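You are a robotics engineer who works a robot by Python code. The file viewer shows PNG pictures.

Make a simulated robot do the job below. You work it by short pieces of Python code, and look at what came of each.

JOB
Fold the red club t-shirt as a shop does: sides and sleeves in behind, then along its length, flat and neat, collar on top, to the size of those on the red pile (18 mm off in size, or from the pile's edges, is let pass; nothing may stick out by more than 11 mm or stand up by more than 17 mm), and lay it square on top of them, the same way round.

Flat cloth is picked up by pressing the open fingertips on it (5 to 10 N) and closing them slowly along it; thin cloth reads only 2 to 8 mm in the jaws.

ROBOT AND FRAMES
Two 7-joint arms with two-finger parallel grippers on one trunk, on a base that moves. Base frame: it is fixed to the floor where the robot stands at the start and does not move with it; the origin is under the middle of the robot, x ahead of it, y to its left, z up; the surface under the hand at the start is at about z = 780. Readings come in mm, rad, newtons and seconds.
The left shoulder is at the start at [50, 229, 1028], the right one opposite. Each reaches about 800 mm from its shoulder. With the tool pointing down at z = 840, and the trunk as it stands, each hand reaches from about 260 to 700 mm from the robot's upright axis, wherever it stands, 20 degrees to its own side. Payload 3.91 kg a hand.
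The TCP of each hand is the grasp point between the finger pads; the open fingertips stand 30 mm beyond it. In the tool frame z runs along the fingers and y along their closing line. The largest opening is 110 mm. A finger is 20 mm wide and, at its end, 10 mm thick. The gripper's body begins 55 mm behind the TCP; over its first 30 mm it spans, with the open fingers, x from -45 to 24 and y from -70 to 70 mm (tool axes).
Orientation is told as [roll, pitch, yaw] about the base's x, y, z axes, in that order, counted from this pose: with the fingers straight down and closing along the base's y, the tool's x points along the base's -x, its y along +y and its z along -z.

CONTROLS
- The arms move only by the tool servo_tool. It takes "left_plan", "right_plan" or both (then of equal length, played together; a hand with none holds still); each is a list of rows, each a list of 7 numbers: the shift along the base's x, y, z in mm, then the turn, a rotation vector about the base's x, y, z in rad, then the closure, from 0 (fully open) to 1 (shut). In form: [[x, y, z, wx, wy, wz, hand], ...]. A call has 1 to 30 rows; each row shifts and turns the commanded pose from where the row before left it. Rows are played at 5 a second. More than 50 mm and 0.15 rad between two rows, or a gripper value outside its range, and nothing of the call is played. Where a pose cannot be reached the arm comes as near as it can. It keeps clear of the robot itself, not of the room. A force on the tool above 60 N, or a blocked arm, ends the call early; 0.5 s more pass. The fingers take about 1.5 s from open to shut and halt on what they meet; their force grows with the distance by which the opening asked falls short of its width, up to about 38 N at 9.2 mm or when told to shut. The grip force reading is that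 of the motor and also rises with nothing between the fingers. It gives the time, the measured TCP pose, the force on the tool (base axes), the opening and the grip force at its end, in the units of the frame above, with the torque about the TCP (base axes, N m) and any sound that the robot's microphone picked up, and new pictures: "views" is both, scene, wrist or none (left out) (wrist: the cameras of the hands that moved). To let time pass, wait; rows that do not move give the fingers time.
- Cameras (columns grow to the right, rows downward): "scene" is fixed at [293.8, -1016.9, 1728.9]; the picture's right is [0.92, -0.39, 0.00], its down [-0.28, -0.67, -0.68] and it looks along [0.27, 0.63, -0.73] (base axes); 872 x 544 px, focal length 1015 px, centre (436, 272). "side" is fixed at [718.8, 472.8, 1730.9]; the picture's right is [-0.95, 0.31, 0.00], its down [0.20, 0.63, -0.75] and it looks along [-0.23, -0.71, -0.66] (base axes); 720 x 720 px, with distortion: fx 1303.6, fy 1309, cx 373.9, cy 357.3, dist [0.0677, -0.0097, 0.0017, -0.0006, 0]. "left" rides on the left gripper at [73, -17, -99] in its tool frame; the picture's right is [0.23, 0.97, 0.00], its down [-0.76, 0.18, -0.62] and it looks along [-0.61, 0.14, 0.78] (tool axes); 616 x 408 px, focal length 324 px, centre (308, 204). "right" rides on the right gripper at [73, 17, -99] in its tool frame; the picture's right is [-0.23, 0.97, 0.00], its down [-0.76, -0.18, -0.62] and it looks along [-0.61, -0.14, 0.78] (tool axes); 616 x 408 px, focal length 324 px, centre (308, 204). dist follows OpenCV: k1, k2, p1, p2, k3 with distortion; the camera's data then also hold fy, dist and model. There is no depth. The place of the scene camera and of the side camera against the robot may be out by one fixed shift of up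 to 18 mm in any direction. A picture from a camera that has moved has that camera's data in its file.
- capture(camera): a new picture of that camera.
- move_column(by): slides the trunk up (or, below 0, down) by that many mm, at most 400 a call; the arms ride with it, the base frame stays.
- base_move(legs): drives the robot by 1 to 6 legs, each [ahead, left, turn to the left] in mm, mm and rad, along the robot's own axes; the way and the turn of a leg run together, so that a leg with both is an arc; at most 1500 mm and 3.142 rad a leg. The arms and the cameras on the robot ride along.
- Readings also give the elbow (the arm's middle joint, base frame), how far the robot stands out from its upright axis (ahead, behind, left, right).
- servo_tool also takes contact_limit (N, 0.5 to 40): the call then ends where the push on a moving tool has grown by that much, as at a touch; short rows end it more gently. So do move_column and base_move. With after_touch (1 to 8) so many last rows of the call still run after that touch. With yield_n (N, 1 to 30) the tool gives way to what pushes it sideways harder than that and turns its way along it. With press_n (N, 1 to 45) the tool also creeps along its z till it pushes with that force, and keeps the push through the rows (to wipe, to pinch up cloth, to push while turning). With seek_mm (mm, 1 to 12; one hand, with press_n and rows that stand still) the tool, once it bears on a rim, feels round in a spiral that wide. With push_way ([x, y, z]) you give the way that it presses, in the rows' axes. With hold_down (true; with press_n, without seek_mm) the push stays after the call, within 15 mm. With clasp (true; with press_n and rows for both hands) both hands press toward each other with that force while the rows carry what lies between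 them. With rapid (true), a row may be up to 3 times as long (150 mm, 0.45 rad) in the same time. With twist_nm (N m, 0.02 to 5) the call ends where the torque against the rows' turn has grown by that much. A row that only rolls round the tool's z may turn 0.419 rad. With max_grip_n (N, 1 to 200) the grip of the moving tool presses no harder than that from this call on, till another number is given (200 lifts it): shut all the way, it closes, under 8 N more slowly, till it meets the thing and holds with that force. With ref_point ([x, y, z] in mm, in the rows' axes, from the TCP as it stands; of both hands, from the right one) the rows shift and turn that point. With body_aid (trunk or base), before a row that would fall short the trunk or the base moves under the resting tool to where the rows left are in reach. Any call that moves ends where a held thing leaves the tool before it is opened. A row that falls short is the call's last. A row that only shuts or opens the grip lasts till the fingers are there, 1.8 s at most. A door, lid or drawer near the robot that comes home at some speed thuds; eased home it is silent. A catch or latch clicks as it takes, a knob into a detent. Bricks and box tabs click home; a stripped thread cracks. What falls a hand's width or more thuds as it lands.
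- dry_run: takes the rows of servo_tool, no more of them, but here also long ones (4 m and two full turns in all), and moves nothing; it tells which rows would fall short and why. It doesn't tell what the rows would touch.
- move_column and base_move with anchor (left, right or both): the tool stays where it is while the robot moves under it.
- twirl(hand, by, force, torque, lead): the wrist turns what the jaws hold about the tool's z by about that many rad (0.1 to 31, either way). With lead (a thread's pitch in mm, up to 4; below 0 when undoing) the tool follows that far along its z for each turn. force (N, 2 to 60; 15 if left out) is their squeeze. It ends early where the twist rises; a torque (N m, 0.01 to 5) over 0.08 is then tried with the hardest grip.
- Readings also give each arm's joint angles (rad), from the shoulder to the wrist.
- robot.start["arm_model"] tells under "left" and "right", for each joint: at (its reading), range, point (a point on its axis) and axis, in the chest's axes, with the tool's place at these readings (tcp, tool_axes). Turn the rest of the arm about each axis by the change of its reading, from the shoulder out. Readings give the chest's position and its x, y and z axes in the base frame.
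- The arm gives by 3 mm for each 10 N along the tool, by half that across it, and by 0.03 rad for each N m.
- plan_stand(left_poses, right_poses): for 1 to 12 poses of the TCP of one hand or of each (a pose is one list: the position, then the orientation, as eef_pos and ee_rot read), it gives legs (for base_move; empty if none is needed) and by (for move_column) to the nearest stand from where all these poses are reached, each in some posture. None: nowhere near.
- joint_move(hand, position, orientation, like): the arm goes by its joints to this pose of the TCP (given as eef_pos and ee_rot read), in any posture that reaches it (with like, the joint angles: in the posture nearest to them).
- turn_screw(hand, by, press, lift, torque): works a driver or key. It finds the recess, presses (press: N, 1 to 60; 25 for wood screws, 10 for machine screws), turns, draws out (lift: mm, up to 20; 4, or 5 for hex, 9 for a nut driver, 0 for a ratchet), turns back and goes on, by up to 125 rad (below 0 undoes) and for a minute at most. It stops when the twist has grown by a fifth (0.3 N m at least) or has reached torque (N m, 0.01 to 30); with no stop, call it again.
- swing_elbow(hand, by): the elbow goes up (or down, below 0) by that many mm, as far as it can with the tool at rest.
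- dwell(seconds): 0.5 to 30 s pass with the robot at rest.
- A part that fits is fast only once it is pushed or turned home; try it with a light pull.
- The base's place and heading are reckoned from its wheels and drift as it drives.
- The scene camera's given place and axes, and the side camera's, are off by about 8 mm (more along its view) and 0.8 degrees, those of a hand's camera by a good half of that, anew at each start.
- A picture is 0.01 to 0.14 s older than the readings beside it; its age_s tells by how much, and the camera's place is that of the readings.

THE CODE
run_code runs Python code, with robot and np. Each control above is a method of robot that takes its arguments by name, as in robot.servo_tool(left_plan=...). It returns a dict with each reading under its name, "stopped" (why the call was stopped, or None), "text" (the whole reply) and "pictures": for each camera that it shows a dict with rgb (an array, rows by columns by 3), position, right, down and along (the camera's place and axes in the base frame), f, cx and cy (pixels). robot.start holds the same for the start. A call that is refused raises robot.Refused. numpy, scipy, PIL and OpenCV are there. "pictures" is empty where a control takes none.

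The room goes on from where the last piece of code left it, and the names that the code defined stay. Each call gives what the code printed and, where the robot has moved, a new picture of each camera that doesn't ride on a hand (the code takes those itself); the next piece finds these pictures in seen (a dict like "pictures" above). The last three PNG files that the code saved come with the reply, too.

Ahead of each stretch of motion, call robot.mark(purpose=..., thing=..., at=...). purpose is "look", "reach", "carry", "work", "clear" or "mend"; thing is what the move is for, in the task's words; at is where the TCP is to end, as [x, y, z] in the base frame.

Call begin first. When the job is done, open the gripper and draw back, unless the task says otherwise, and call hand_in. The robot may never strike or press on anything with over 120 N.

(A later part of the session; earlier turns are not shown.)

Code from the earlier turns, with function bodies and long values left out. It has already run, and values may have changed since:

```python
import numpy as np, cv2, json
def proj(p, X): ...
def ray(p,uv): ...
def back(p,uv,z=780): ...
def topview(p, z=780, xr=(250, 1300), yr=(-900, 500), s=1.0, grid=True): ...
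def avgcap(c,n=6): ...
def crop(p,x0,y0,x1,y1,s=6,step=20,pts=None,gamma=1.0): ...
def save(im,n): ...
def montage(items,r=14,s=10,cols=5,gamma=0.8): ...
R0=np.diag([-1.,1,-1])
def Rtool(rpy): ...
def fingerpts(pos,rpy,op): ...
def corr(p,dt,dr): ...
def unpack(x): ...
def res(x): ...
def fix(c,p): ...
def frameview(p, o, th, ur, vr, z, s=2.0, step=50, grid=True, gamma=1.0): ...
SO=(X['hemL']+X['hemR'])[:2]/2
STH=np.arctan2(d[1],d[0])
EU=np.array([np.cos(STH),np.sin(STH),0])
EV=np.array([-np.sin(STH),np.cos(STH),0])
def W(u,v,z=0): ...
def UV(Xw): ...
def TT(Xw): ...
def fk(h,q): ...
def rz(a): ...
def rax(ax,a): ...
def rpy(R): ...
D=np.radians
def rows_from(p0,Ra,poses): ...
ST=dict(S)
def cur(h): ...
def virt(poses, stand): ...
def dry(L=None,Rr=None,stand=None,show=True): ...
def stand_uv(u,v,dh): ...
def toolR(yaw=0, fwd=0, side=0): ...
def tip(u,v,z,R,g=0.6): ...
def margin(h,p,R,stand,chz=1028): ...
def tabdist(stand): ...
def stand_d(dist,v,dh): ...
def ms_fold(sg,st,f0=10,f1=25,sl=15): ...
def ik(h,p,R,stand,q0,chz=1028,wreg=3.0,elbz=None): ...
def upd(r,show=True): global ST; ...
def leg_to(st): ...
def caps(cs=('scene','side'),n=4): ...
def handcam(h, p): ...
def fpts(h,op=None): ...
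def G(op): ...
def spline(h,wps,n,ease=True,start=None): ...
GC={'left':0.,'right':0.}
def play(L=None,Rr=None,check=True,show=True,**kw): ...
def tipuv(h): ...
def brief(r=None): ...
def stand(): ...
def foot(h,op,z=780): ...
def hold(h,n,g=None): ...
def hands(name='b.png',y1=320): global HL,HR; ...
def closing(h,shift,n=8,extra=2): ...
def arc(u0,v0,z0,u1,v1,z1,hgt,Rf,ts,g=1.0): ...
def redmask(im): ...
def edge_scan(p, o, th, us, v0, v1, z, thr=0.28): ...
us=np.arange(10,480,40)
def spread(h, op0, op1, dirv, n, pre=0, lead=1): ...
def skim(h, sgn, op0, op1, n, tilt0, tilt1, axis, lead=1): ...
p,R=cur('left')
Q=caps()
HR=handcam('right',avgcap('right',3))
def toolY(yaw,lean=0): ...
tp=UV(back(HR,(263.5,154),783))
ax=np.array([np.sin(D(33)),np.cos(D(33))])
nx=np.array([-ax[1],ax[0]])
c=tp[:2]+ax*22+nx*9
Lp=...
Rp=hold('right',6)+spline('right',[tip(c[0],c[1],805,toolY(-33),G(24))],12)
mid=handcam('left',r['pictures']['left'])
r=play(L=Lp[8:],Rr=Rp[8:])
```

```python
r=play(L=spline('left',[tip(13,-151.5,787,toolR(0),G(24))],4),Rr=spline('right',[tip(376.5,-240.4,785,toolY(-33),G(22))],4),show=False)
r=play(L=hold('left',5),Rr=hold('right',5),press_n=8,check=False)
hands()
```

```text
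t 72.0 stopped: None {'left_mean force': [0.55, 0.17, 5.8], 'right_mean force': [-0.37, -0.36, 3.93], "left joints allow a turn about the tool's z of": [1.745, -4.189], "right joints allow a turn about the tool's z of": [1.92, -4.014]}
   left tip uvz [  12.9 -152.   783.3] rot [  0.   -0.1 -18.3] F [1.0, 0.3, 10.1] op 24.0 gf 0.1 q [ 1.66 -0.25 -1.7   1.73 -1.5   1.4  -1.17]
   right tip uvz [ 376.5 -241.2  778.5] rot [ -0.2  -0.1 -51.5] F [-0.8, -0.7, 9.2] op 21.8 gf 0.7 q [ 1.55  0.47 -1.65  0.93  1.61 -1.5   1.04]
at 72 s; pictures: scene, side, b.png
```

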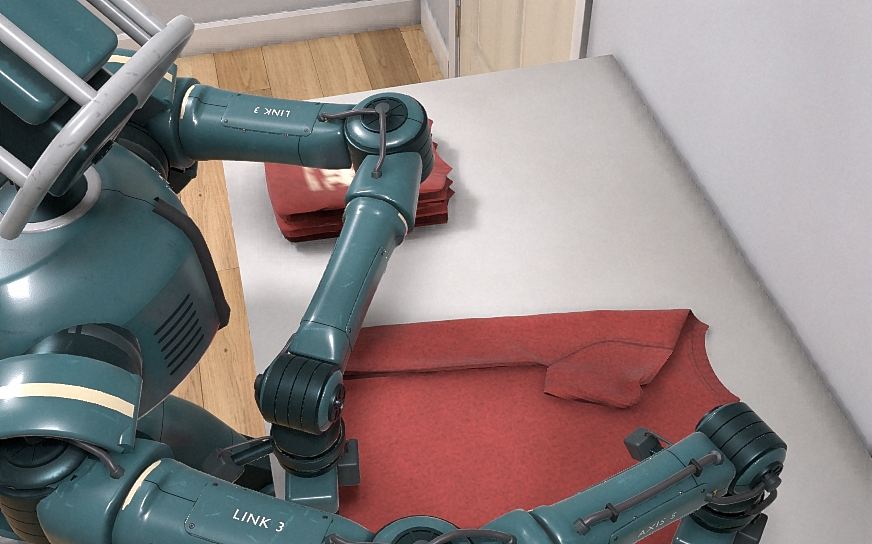

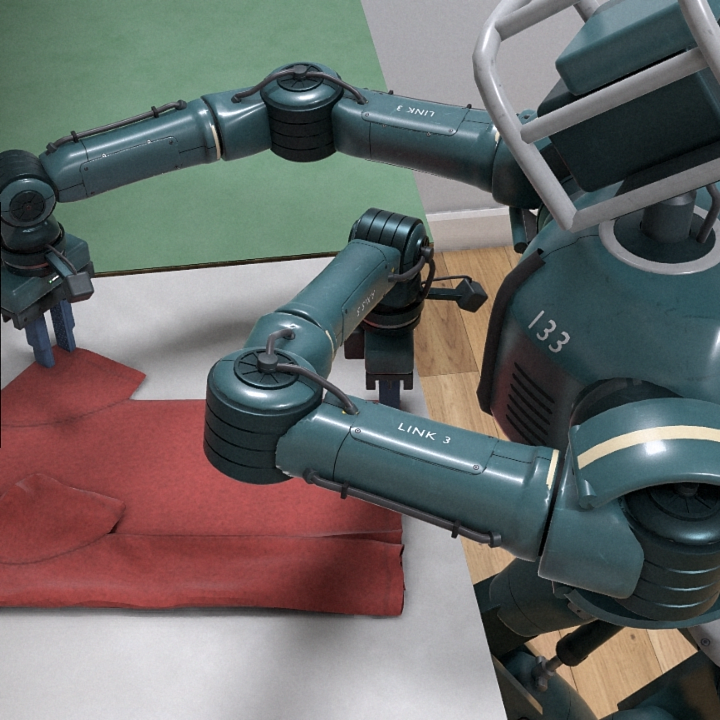

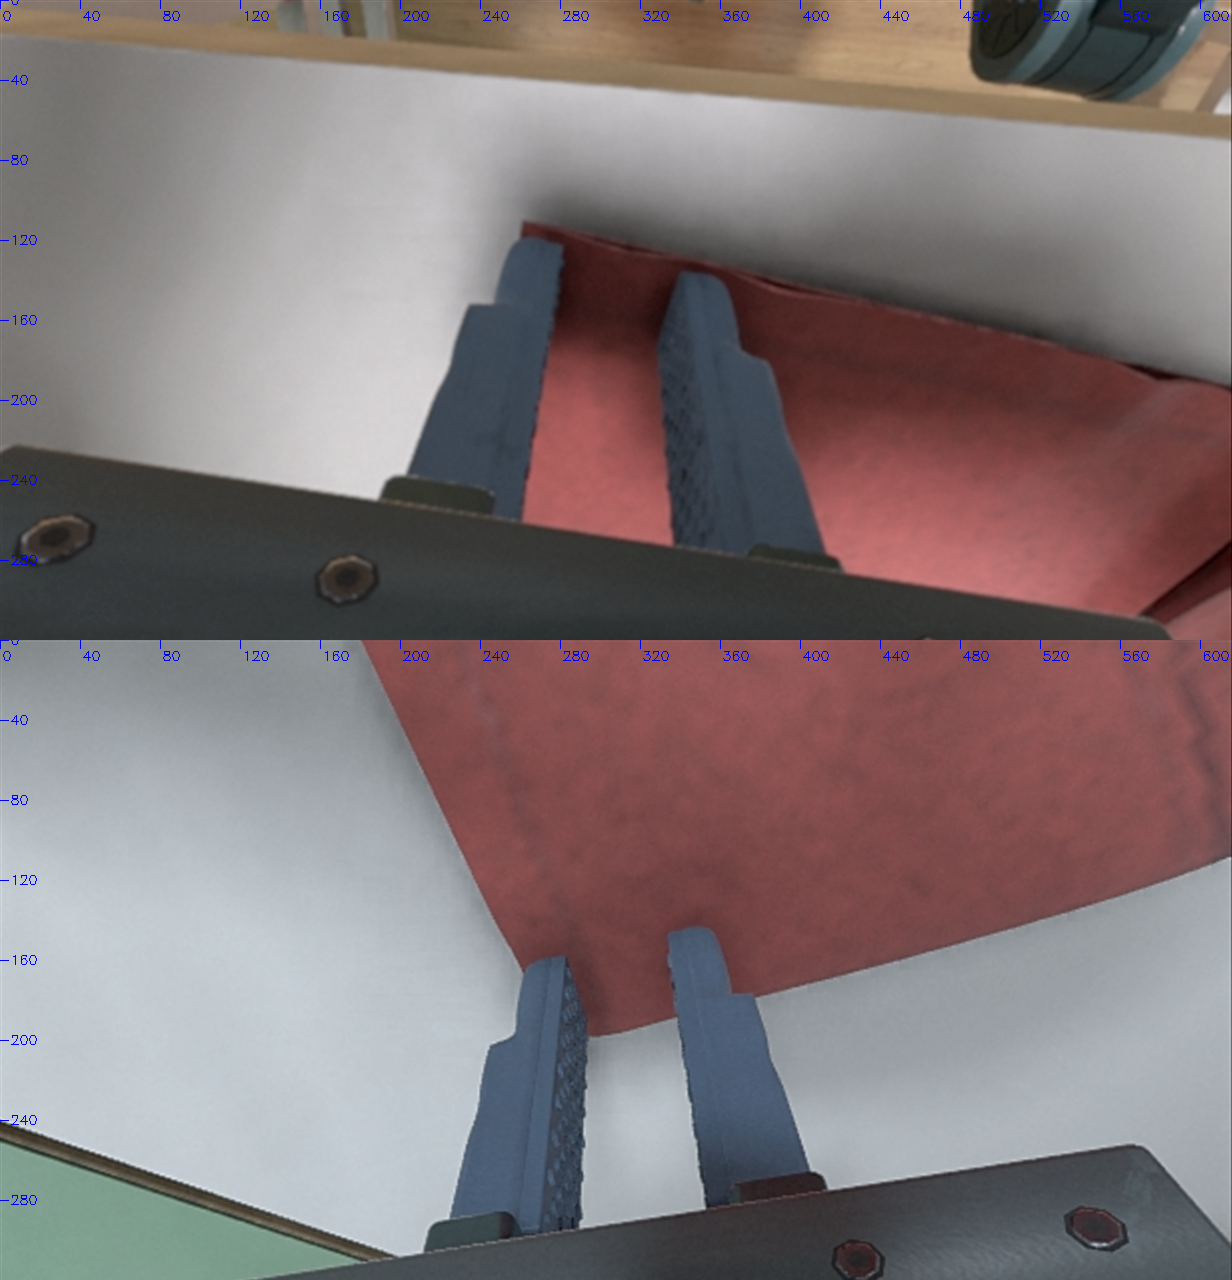

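```python
def closing(h,shift,n=6,extra=2):
    p,R=cur(h); g0=GC[h]
    return [(p+np.asarray(shift)*min(1,(i+1)/n*1.1),R,g0+(1-g0)*min(1,i/n)) for i in range(n+extra)]
robot.mark(purpose='work',thing='right side and sleeve of the red t-shirt',at=[float(x) for x in W(372,48,825)])
r=play(L=closing('left',10*EV),Rr=closing('right',9.3*(ax[0]*EU+ax[1]*EV)),press_n=8,check=False)
hands()
Q=caps()
print('scene',edge_scan(Q['scene'],SO,STH,us,170,20,785)); print('side ',edge_scan(Q['side'],SO,STH,us,170,20,785))
```

```text
t 74.4 stopped: None {'left_mean force': [0.45, -1.04, 8.25], 'right_mean force': [-0.68, -0.07, 8.25], "left joints allow a turn about the tool's z of": [1.745, -4.189], "right joints allow a turn about the tool's z of": [1.92, -4.014]}
   left tip uvz [  12.6 -142.8  783.5] rot [  0.   -0.3 -18.2] F [0.4, -0.9, 8.5] op 2.2 gf 38.1 q [ 1.67 -0.23 -1.71  1.77 -1.51  1.4  -1.15]
   right tip uvz [ 381.6 -232.2  778.2] rot [  0.1  -0.1 -51.4] F [-0.6, -0.1, 8.4] op 0.0 gf 29.4 q [ 1.55  0.44 -1.64  0.9   1.6  -1.5   1.03]
scene [   nan  83.5  109.   109.75 110.   109.5  109.25 110.5  110.25 110.   106.5  104.5 ]
side  [114.5  113.25 110.25 106.75 106.75 108.75 108.5  107.5  108.5   81.      nan    nan]
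at 74 s; pictures: scene, side, b.png
```

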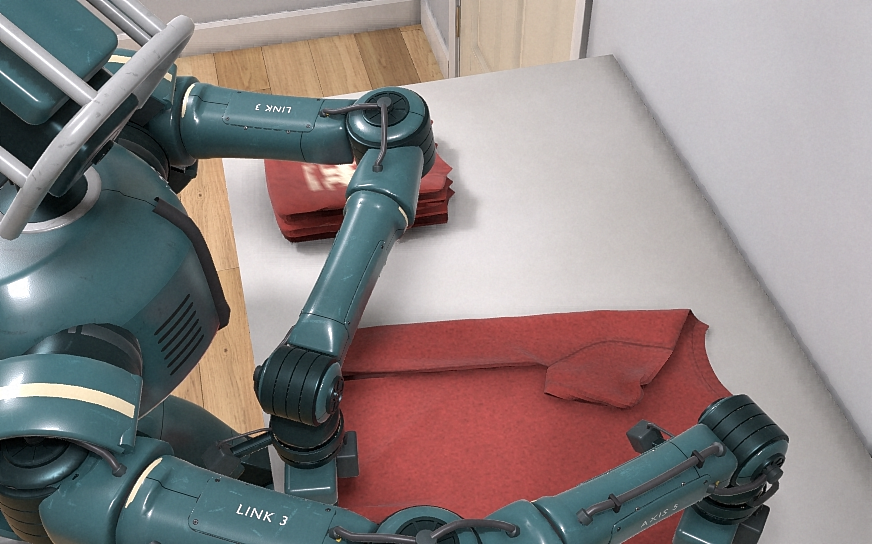

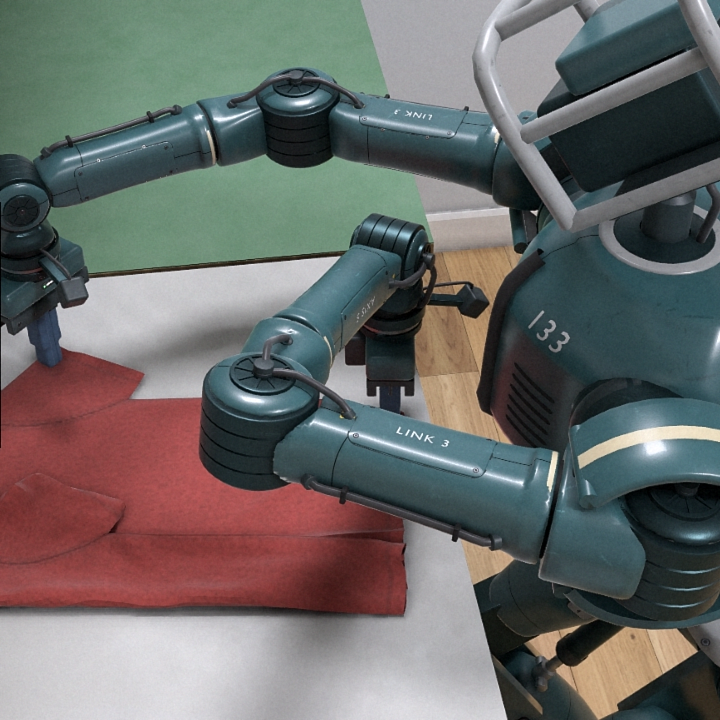

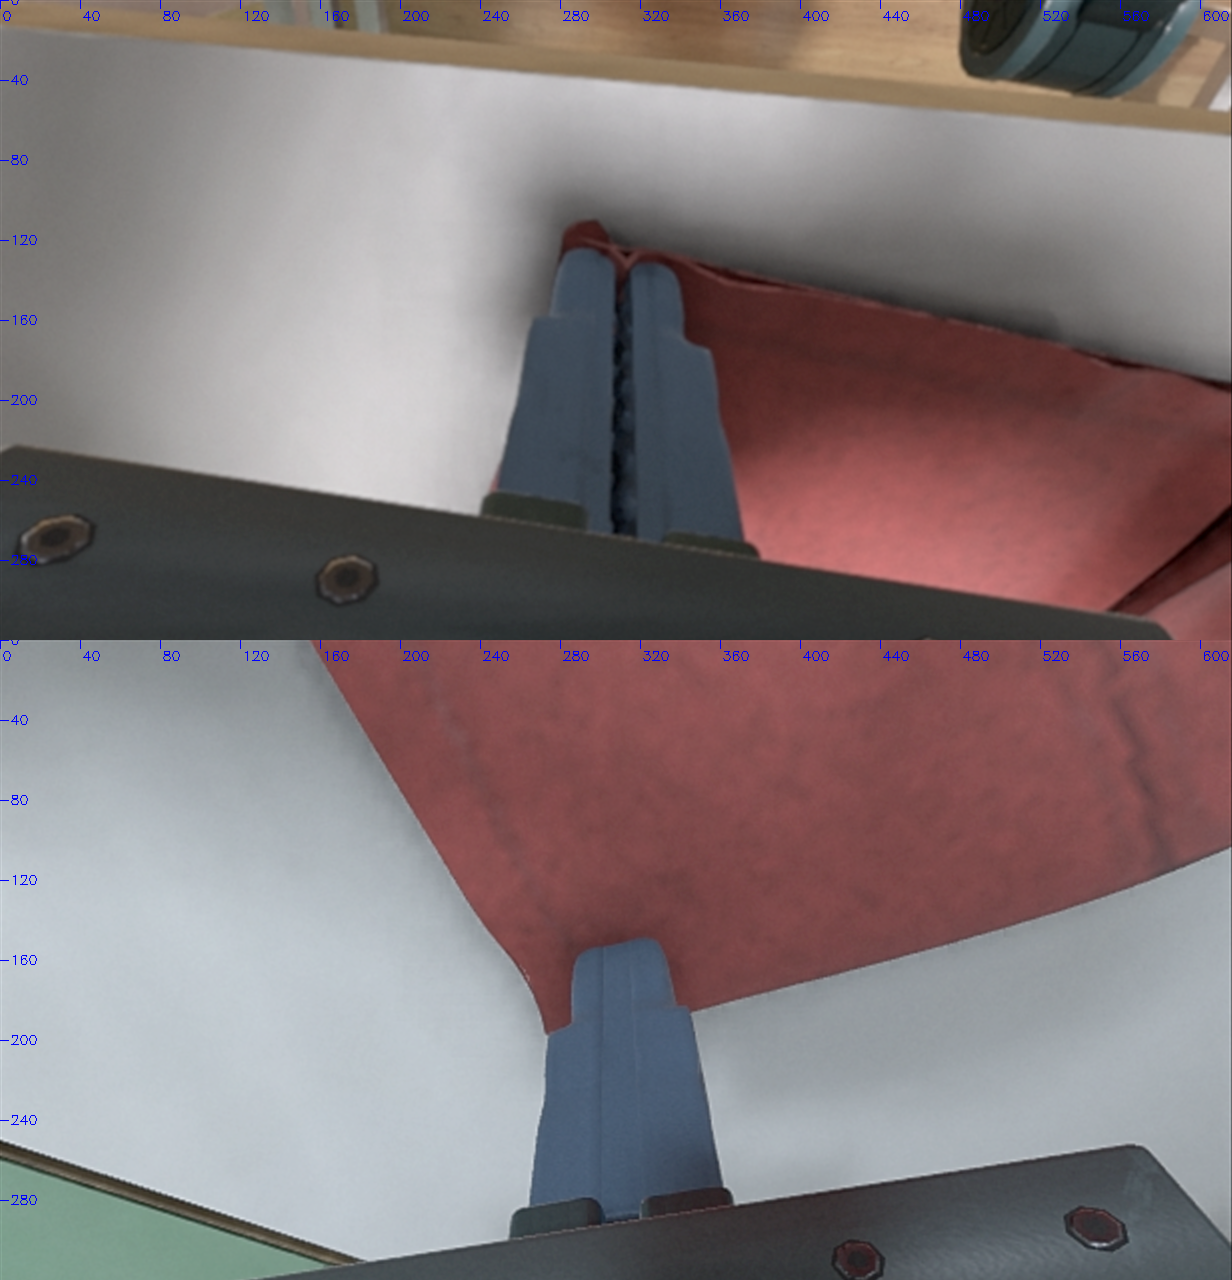

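```python
def bal(h):
    p,R=cur(h); F=np.array(ST[h+'_ft_force']); M=np.array(ST[h+'_moment'])*1000
    Mt=M-np.cross(30*R[:,2],F); Ft=R.T@F; Mt=R.T@Mt
    print('  ',h,'F tool',Ft.round(1),'M tip (Nmm)',Mt.round(),'load centre y,x (mm)',round(Mt[0]/Ft[2],1) if abs(Ft[2])>1 else None,round(-Mt[1]/Ft[2],1) if abs(Ft[2])>1 else None)
bal('left'); bal('right')
robot.mark(purpose='mend',thing='right sleeve of the red t-shirt',at=[float(x) for x in W(378,-233,808)])
c2=np.array([376.5,-240.4])+ax*5+nx*3
Rp=[tip(381.6,-232.2,783,toolY(-33),1),tip(380,-233,788,toolY(-33),G(12)),tip(*c2,789,toolY(-33),G(28)),tip(*c2,787,toolY(-33),G(35)),tip(*c2,784,toolY(-33),G(35)),tip(*c2,781,toolY(-33),G(35))]
r=play(Rr=Rp)
bal('right')
r=play(Rr=hold('right',5),press_n=8,check=False); bal('right')
hands()
```

```text
left F tool [-0.7 -0.7 -8.5] M tip (Nmm) [-63.  56.  20.] load centre y,x (mm) 7.4 6.6
   right F tool [ 0.3 -0.5 -8.4] M tip (Nmm) [-6. 12.  0.] load centre y,x (mm) 0.7 1.4
t 76.0 stopped: None {"right joints allow a turn about the tool's z of": [1.92, -4.014]}
   left tip uvz [  12.6 -142.8  783.5] rot [  0.   -0.3 -18.2] F [0.3, -0.8, 8.4] op 2.2 gf 37.8 q [ 1.67 -0.23 -1.71  1.77 -1.51  1.4  -1.15]
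   right tip uvz [ 375.5 -235.2  779.1] rot [ -0.1   0.2 -51.3] F [0.2, -0.6, 4.6] op 34.6 gf 0.3 q [ 1.55  0.46 -1.63  0.94  1.6  -1.5   1.05]
   right F tool [-0.6 -0.2 -4.6] M tip (Nmm) [ 17. -28.   0.] load centre y,x (mm) -3.6 -6.1
t 77.1 stopped: None {'left_mean force': [0.49, -0.93, 8.39], 'right_mean force': [-0.77, -0.27, 7.03], "right joints allow a turn about the tool's z of": [1.92, -4.014]}
   left tip uvz [  12.5 -142.8  783.5] rot [  0.   -0.4 -18.2] F [0.5, -0.9, 8.3] op 2.2 gf 38.2 q [ 1.67 -0.23 -1.71  1.77 -1.51  1.4  -1.15]
   right tip uvz [ 375.6 -235.2  778.8] rot [ -0.1   0.1 -51.4] F [-1.1, -0.1, 8.5] op 34.6 gf 0.6 q [ 1.55  0.46 -1.63  0.94  1.6  -1.5   1.05]
   right F tool [ 0.6 -0.9 -8.5] M tip (Nmm) [ 56. -28.   0.] load centre y,x (mm) -6.6 -3.3
at 77 s; pictures: scene, side, b.png
```

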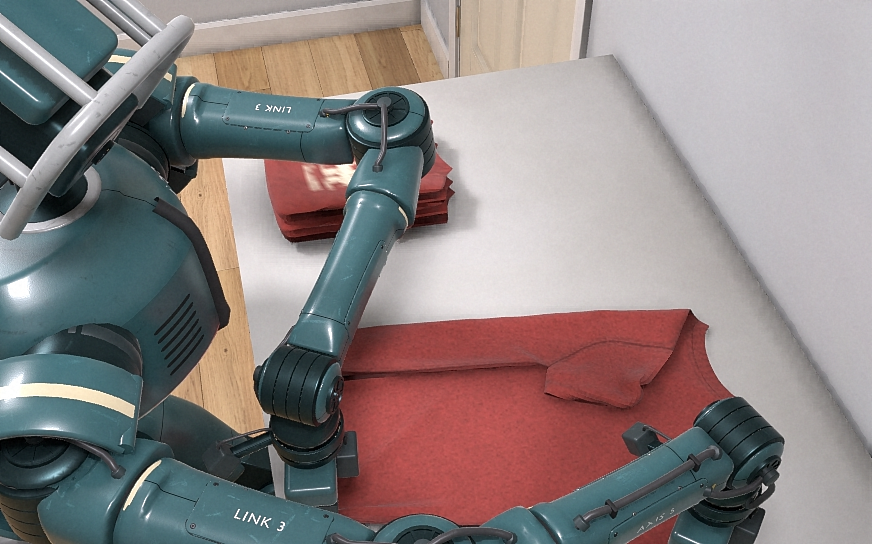

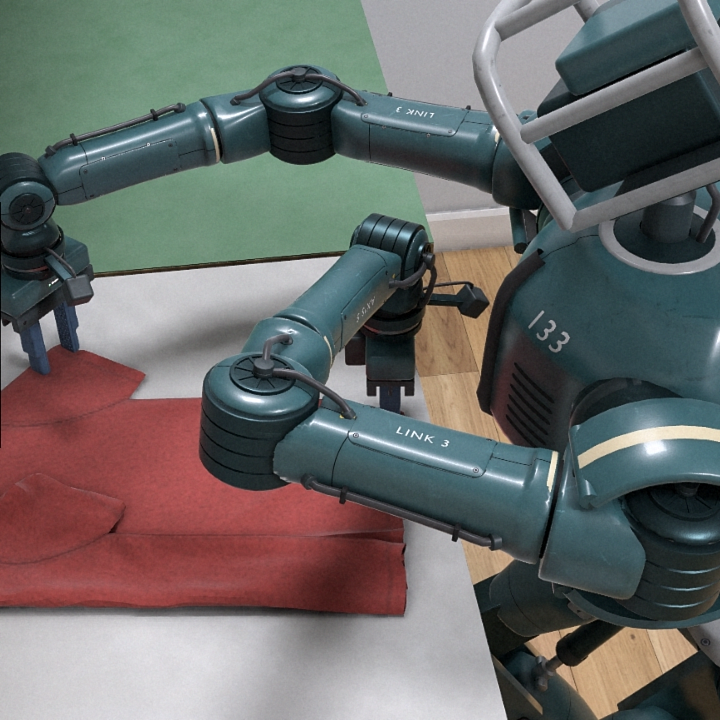

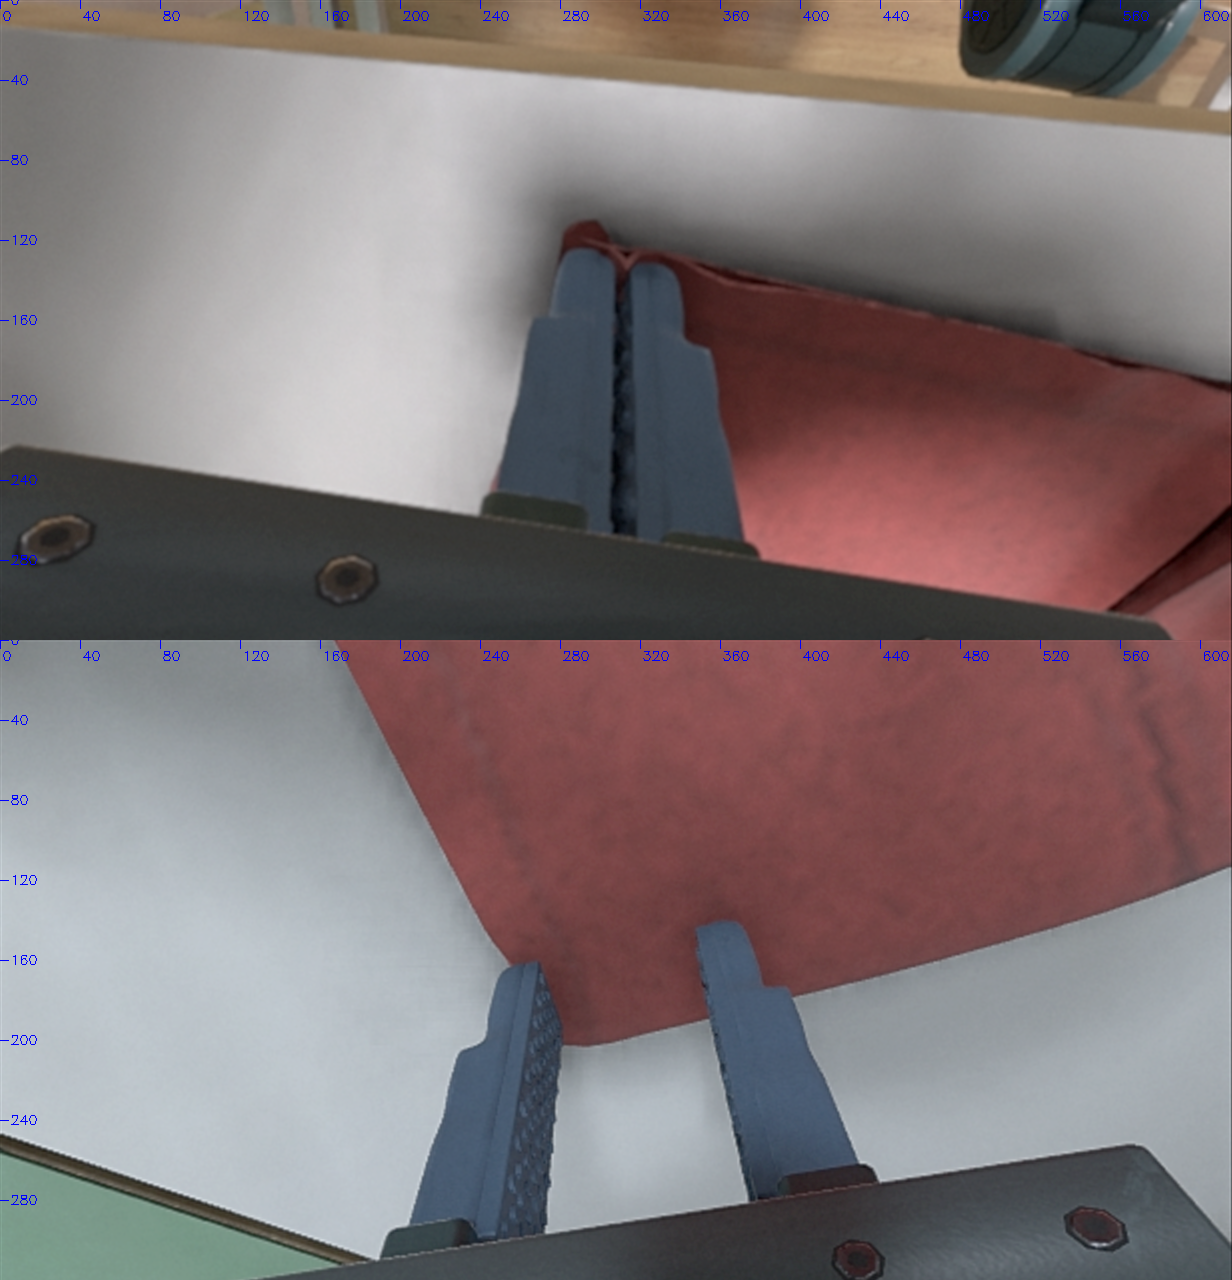

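```python
r=play(Rr=closing('right',14.5*(ax[0]*EU+ax[1]*EV),n=12),press_n=8,check=False); bal('right')
hands()
```

```text
t 84.9 stopped: None {'left_mean force': [0.62, -0.9, 8.2], 'right_mean force': [-2.03, -1.55, 8.02], "right joints allow a turn about the tool's z of": [1.92, -4.014]}
   left tip uvz [  12.5 -142.8  783.6] rot [  0.   -0.4 -18.2] F [0.5, -0.8, 8.2] op 2.2 gf 37.9 q [ 1.67 -0.23 -1.71  1.77 -1.51  1.4  -1.15]
   right tip uvz [ 383.5 -223.8  778.6] rot [ -0.4  -0.1 -51.4] F [-1.9, -1.6, 8.0] op 4.8 gf 9.2 q [ 1.54  0.41 -1.63  0.87  1.59 -1.51  1.04]
   right F tool [-0.1 -2.5 -8. ] M tip (Nmm) [  0. -13.  10.] load centre y,x (mm) -0.0 -1.7
at 85 s; pictures: scene, side, b.png
```

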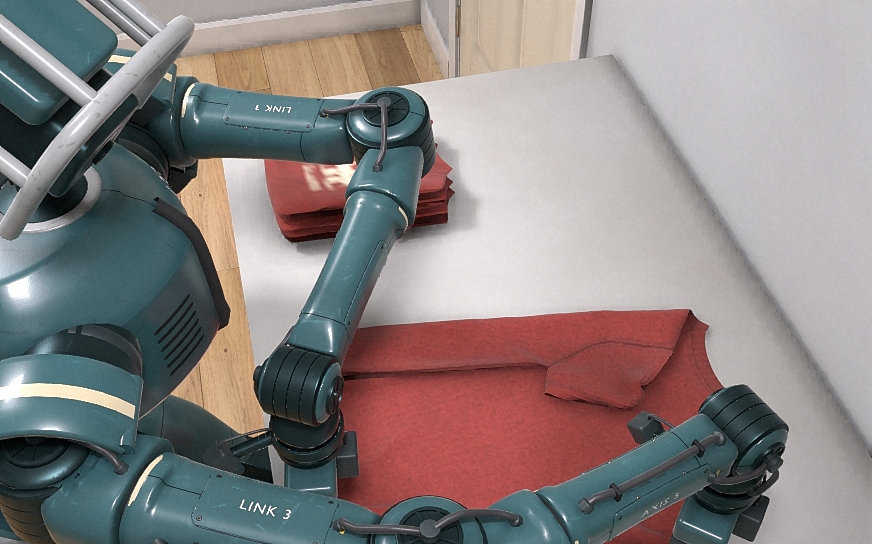

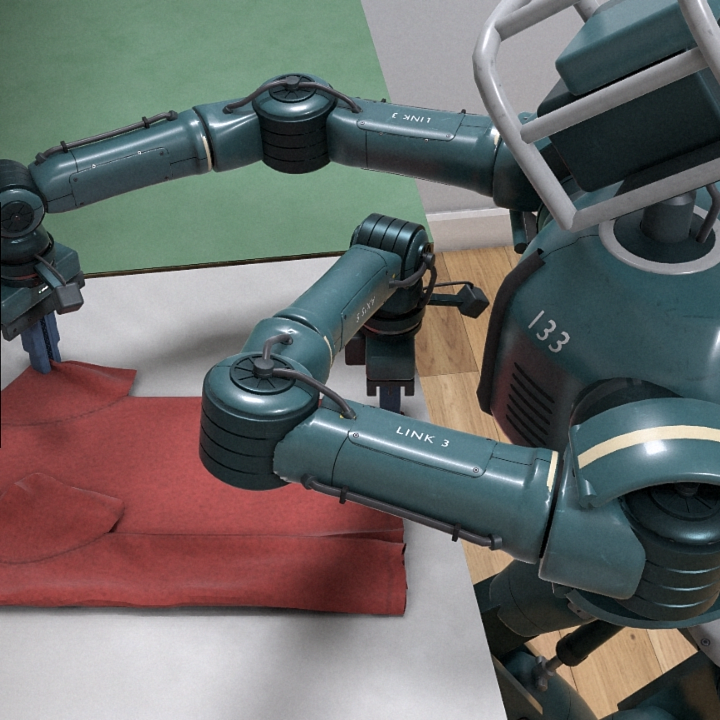

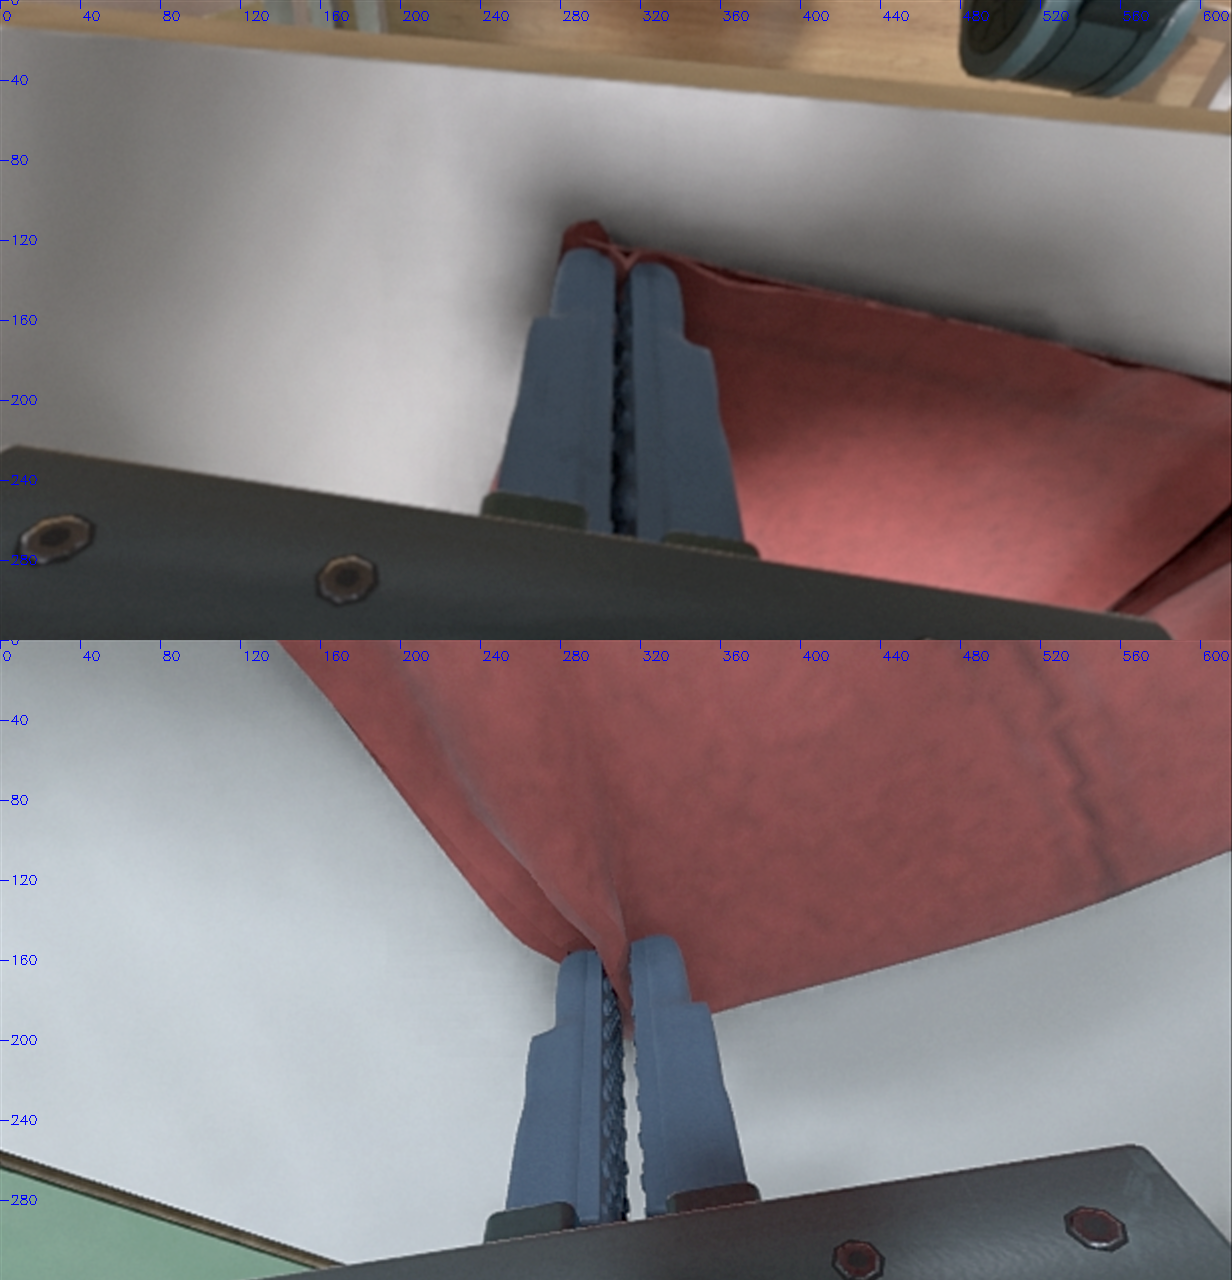

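```python
def smooth(x): x=np.clip(x,0,1); return 3*x*x-2*x**3
def Rfar(t):
    th=180*t; lean=45*np.clip((t-0.33)/0.67,0,1)
    return rz(D(13)*t*t)@rax(EU,-D(th))@rz(STH-D(33))@rax([1,0,0],D(th-lean))@R0
def Rnear(t): return toolR(0,0,-47*np.clip((t-0.25)/0.75,0,1))
ts=np.arange(1,27)/26; ts=0.75*ts+0.25*(3*ts**2-2*ts**3)
AR=arc(383.5,-223.8,778.6,383,26,803,117,Rfar,ts)
AL=arc(12.5,-142.8,783.5,13,-40,798,46,Rnear,ts)
ext=[tip(383,42,802,Rfar(1),1),tip(360,80,808,rz(D(12))@Rfar(1),.8)]; extL=[tip(13,-25,798,Rnear(1),1),tip(13,10,803,toolR(0,0,-38),.8)]
print(robot.dry_run(left_plan=rows_from(*cur('left'),AL+extL),right_plan=rows_from(*cur('right'),AR+ext))['text'])
a=np.array(rows_from(*cur('right'),AR)); print(np.linalg.norm(a[:,3:6],axis=1).max(),np.linalg.norm(a[:,:3],axis=1).max(),[round(margin('right',*x[:2],stand())) for x in AR[-3:]+ext])
robot.mark(purpose='work',thing='right side and sleeve of the red t-shirt',at=[float(x) for x in AR[-1][0]])
r=play(L=AL[:14],Rr=AR[:14])
hands()
Q=caps()
print('scene',edge_scan(Q['scene'],SO,STH,us,170,20,785)); print('side ',edge_scan(Q['side'],SO,STH,us,170,20,785))
```

```text
left hand would fall short: row 28 (row 28: joint 4 at its end (1 is at the shoulder); short by 17.0 mm and 0.07 rad; the last pose is in reach with the trunk moved by 50.0 mm; with body_aid the robot looks for a place from which the rows are in reach)
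right hand would fall short: row 27 (row 27: joint 2 at its end (1 is at the shoulder); short by 6.0 mm and 0.0 rad; the last pose is in reach with the trunk moved by -150.0 mm; with body_aid the robot looks for a place from which the rows are in reach)
0.08584596683466272 17.73082737626403 [13, 0, -13, -38, -16]
t 88.2 stopped: None {"left joints allow a turn about the tool's z of": [1.745, -4.189], "right joints allow a turn about the tool's z of": [2.793, -4.014]}
   left tip uvz [ 13.  -83.2 833.1] rot [-18.    0.3 -18.6] F [0.3, 0.0, -0.3] op 2.2 gf 38.4 q [ 1.66  0.19 -1.58  2.2  -1.63  1.24 -1.11]
   right tip uvz [383.3 -82.5 902.8] rot [-15.6 -32.4  -9.5] F [-0.2, -0.2, -0.1] op 4.5 gf 8.5 q [ 1.8   0.28 -1.73  1.42  1.18 -1.45  1.09]
scene [   nan  38.25 109.25 109.75 110.25 109.5     nan  55.75 109.75  53.    20.25 104.  ]
side  [114.5     nan    nan    nan    nan    nan 108.25 107.25 108.75  81.      nan    nan]
at 89 s; pictures: scene, side, b.png
```

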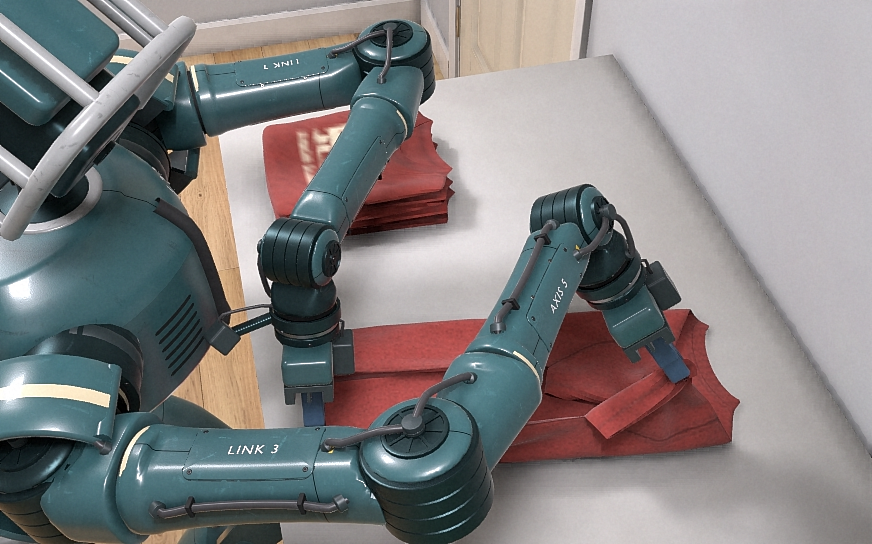

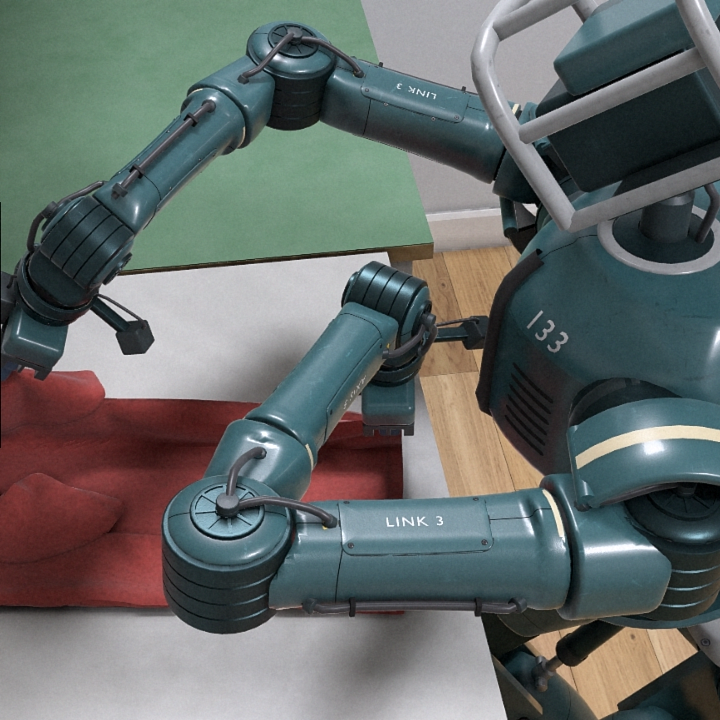

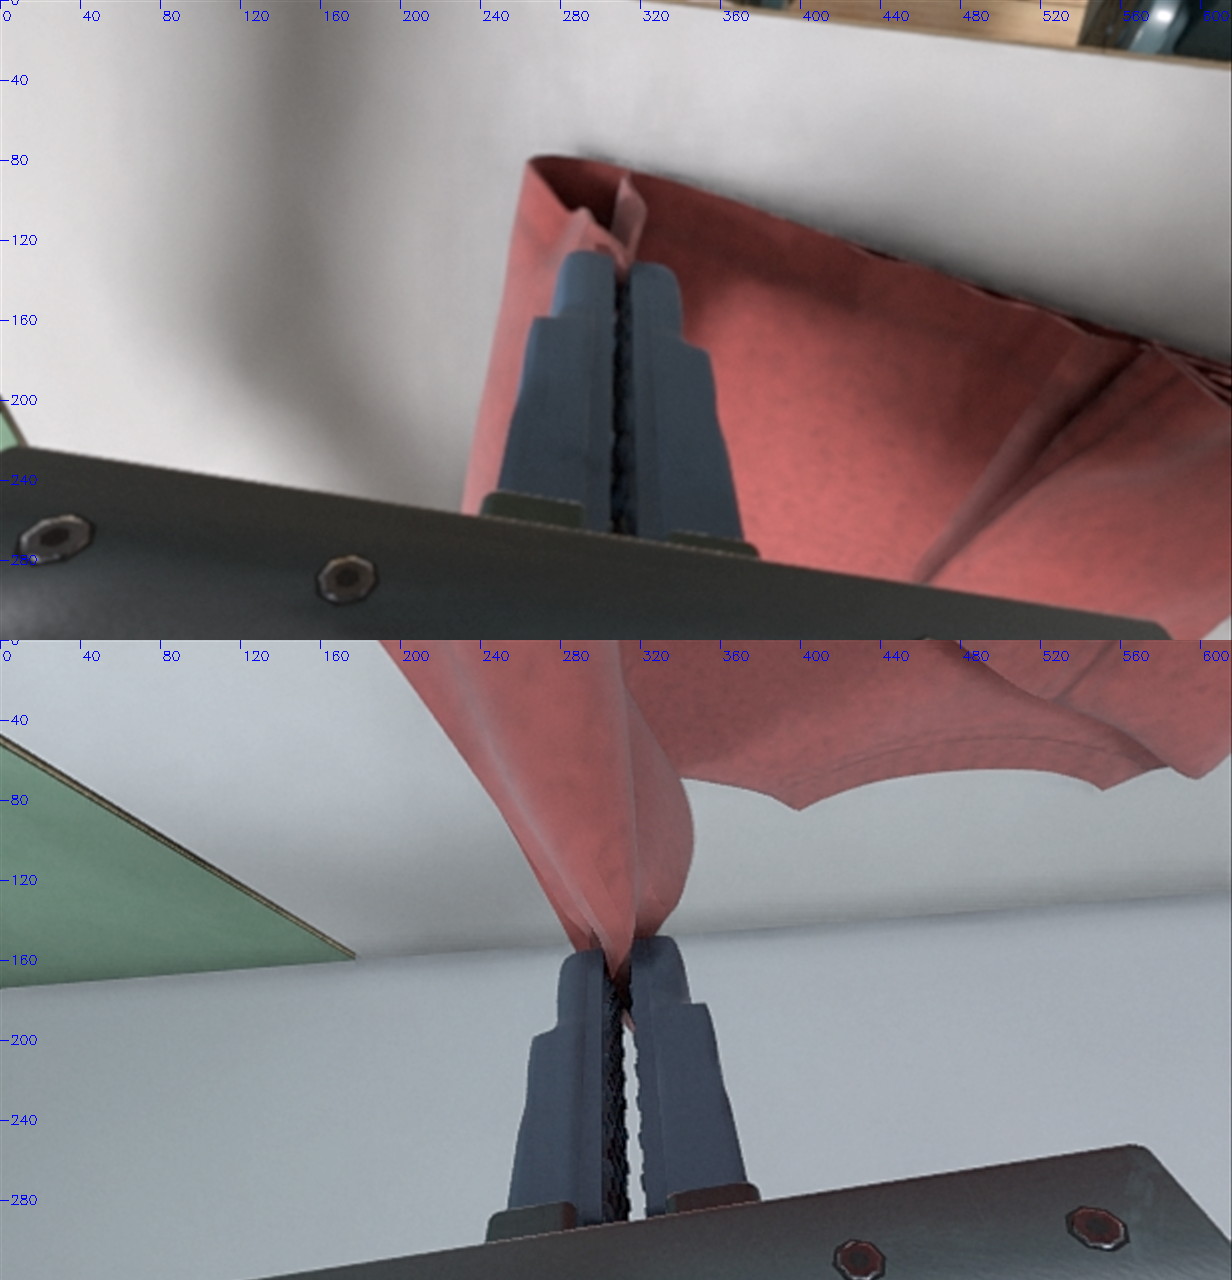

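```python
t14=ts[13]
def Rfar2(t): return rz(D(6)*max(0,(t-t14)/(1-t14)))@Rfar(t)
AR2=arc(383.5,-223.8,778.6,383,26,803,117,Rfar2,ts[14:])
r=play(L=AL[14:],Rr=AR2)
hands()
Q=caps()
print(us)
print('scene L',edge_scan(Q['scene'],SO,STH,us,170,20,785)); print('side L',edge_scan(Q['side'],SO,STH,us,170,20,785))
print('scene R',edge_scan(Q['scene'],SO,STH,us,-170,-20,785)); print('side R',edge_scan(Q['side'],SO,STH,us,-170,-20,785))
save(np.hstack([frameview(Q['scene'],SO,STH,(-30,530),(-140,160),785,2.3,20,gamma=0.8),frameview(Q['side'],SO,STH,(-30,530),(-140,160),785,2.3,20,gamma=0.8)]),'a.png')
save(frameview(HL,SO,STH,(-30,130),(-120,130),785,5,20,gamma=0.8),'c.png')
```

```text
t 91.7 stopped: None {"left joints allow a turn about the tool's z of": [2.618, -5.061], "right joints allow a turn about the tool's z of": [2.793, -3.316]}
   left tip uvz [ 12.8 -39.9 798.2] rot [-47.4   0.  -18.1] F [0.1, 0.1, 0.0] op 2.2 gf 38.2 q [ 1.29  0.74 -1.68  2.48 -2.14  0.74 -1.29]
   right tip uvz [383.2  27.  803.9] rot [-44.8   0.2  33.9] F [-0.3, 0.2, 0.1] op 4.5 gf 7.0 q [ 1.62 -0.3  -1.97  0.84  1.12 -1.5   0.31]
[ 10  50  90 130 170 210 250 290 330 370 410 450]
scene L [   nan    nan    nan    nan  25.25  99.75 109.25 109.75 109.5   63.25 105.5  103.75]
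side L [   nan    nan 110.   107.   106.75 108.25 108.   107.   107.5   81.      nan    nan]
scene R [-85.25 -85.5  -85.   -84.5  -84.25 -83.5  -83.   -81.75 -83.75 -85.25 -84.75 -82.75]
side R [   nan -92.5  -86.75 -87.25 -87.   -87.25 -88.      nan    nan    nan    nan    nan]
at 93 s; pictures: scene, side, b.png, a.png, c.png
```

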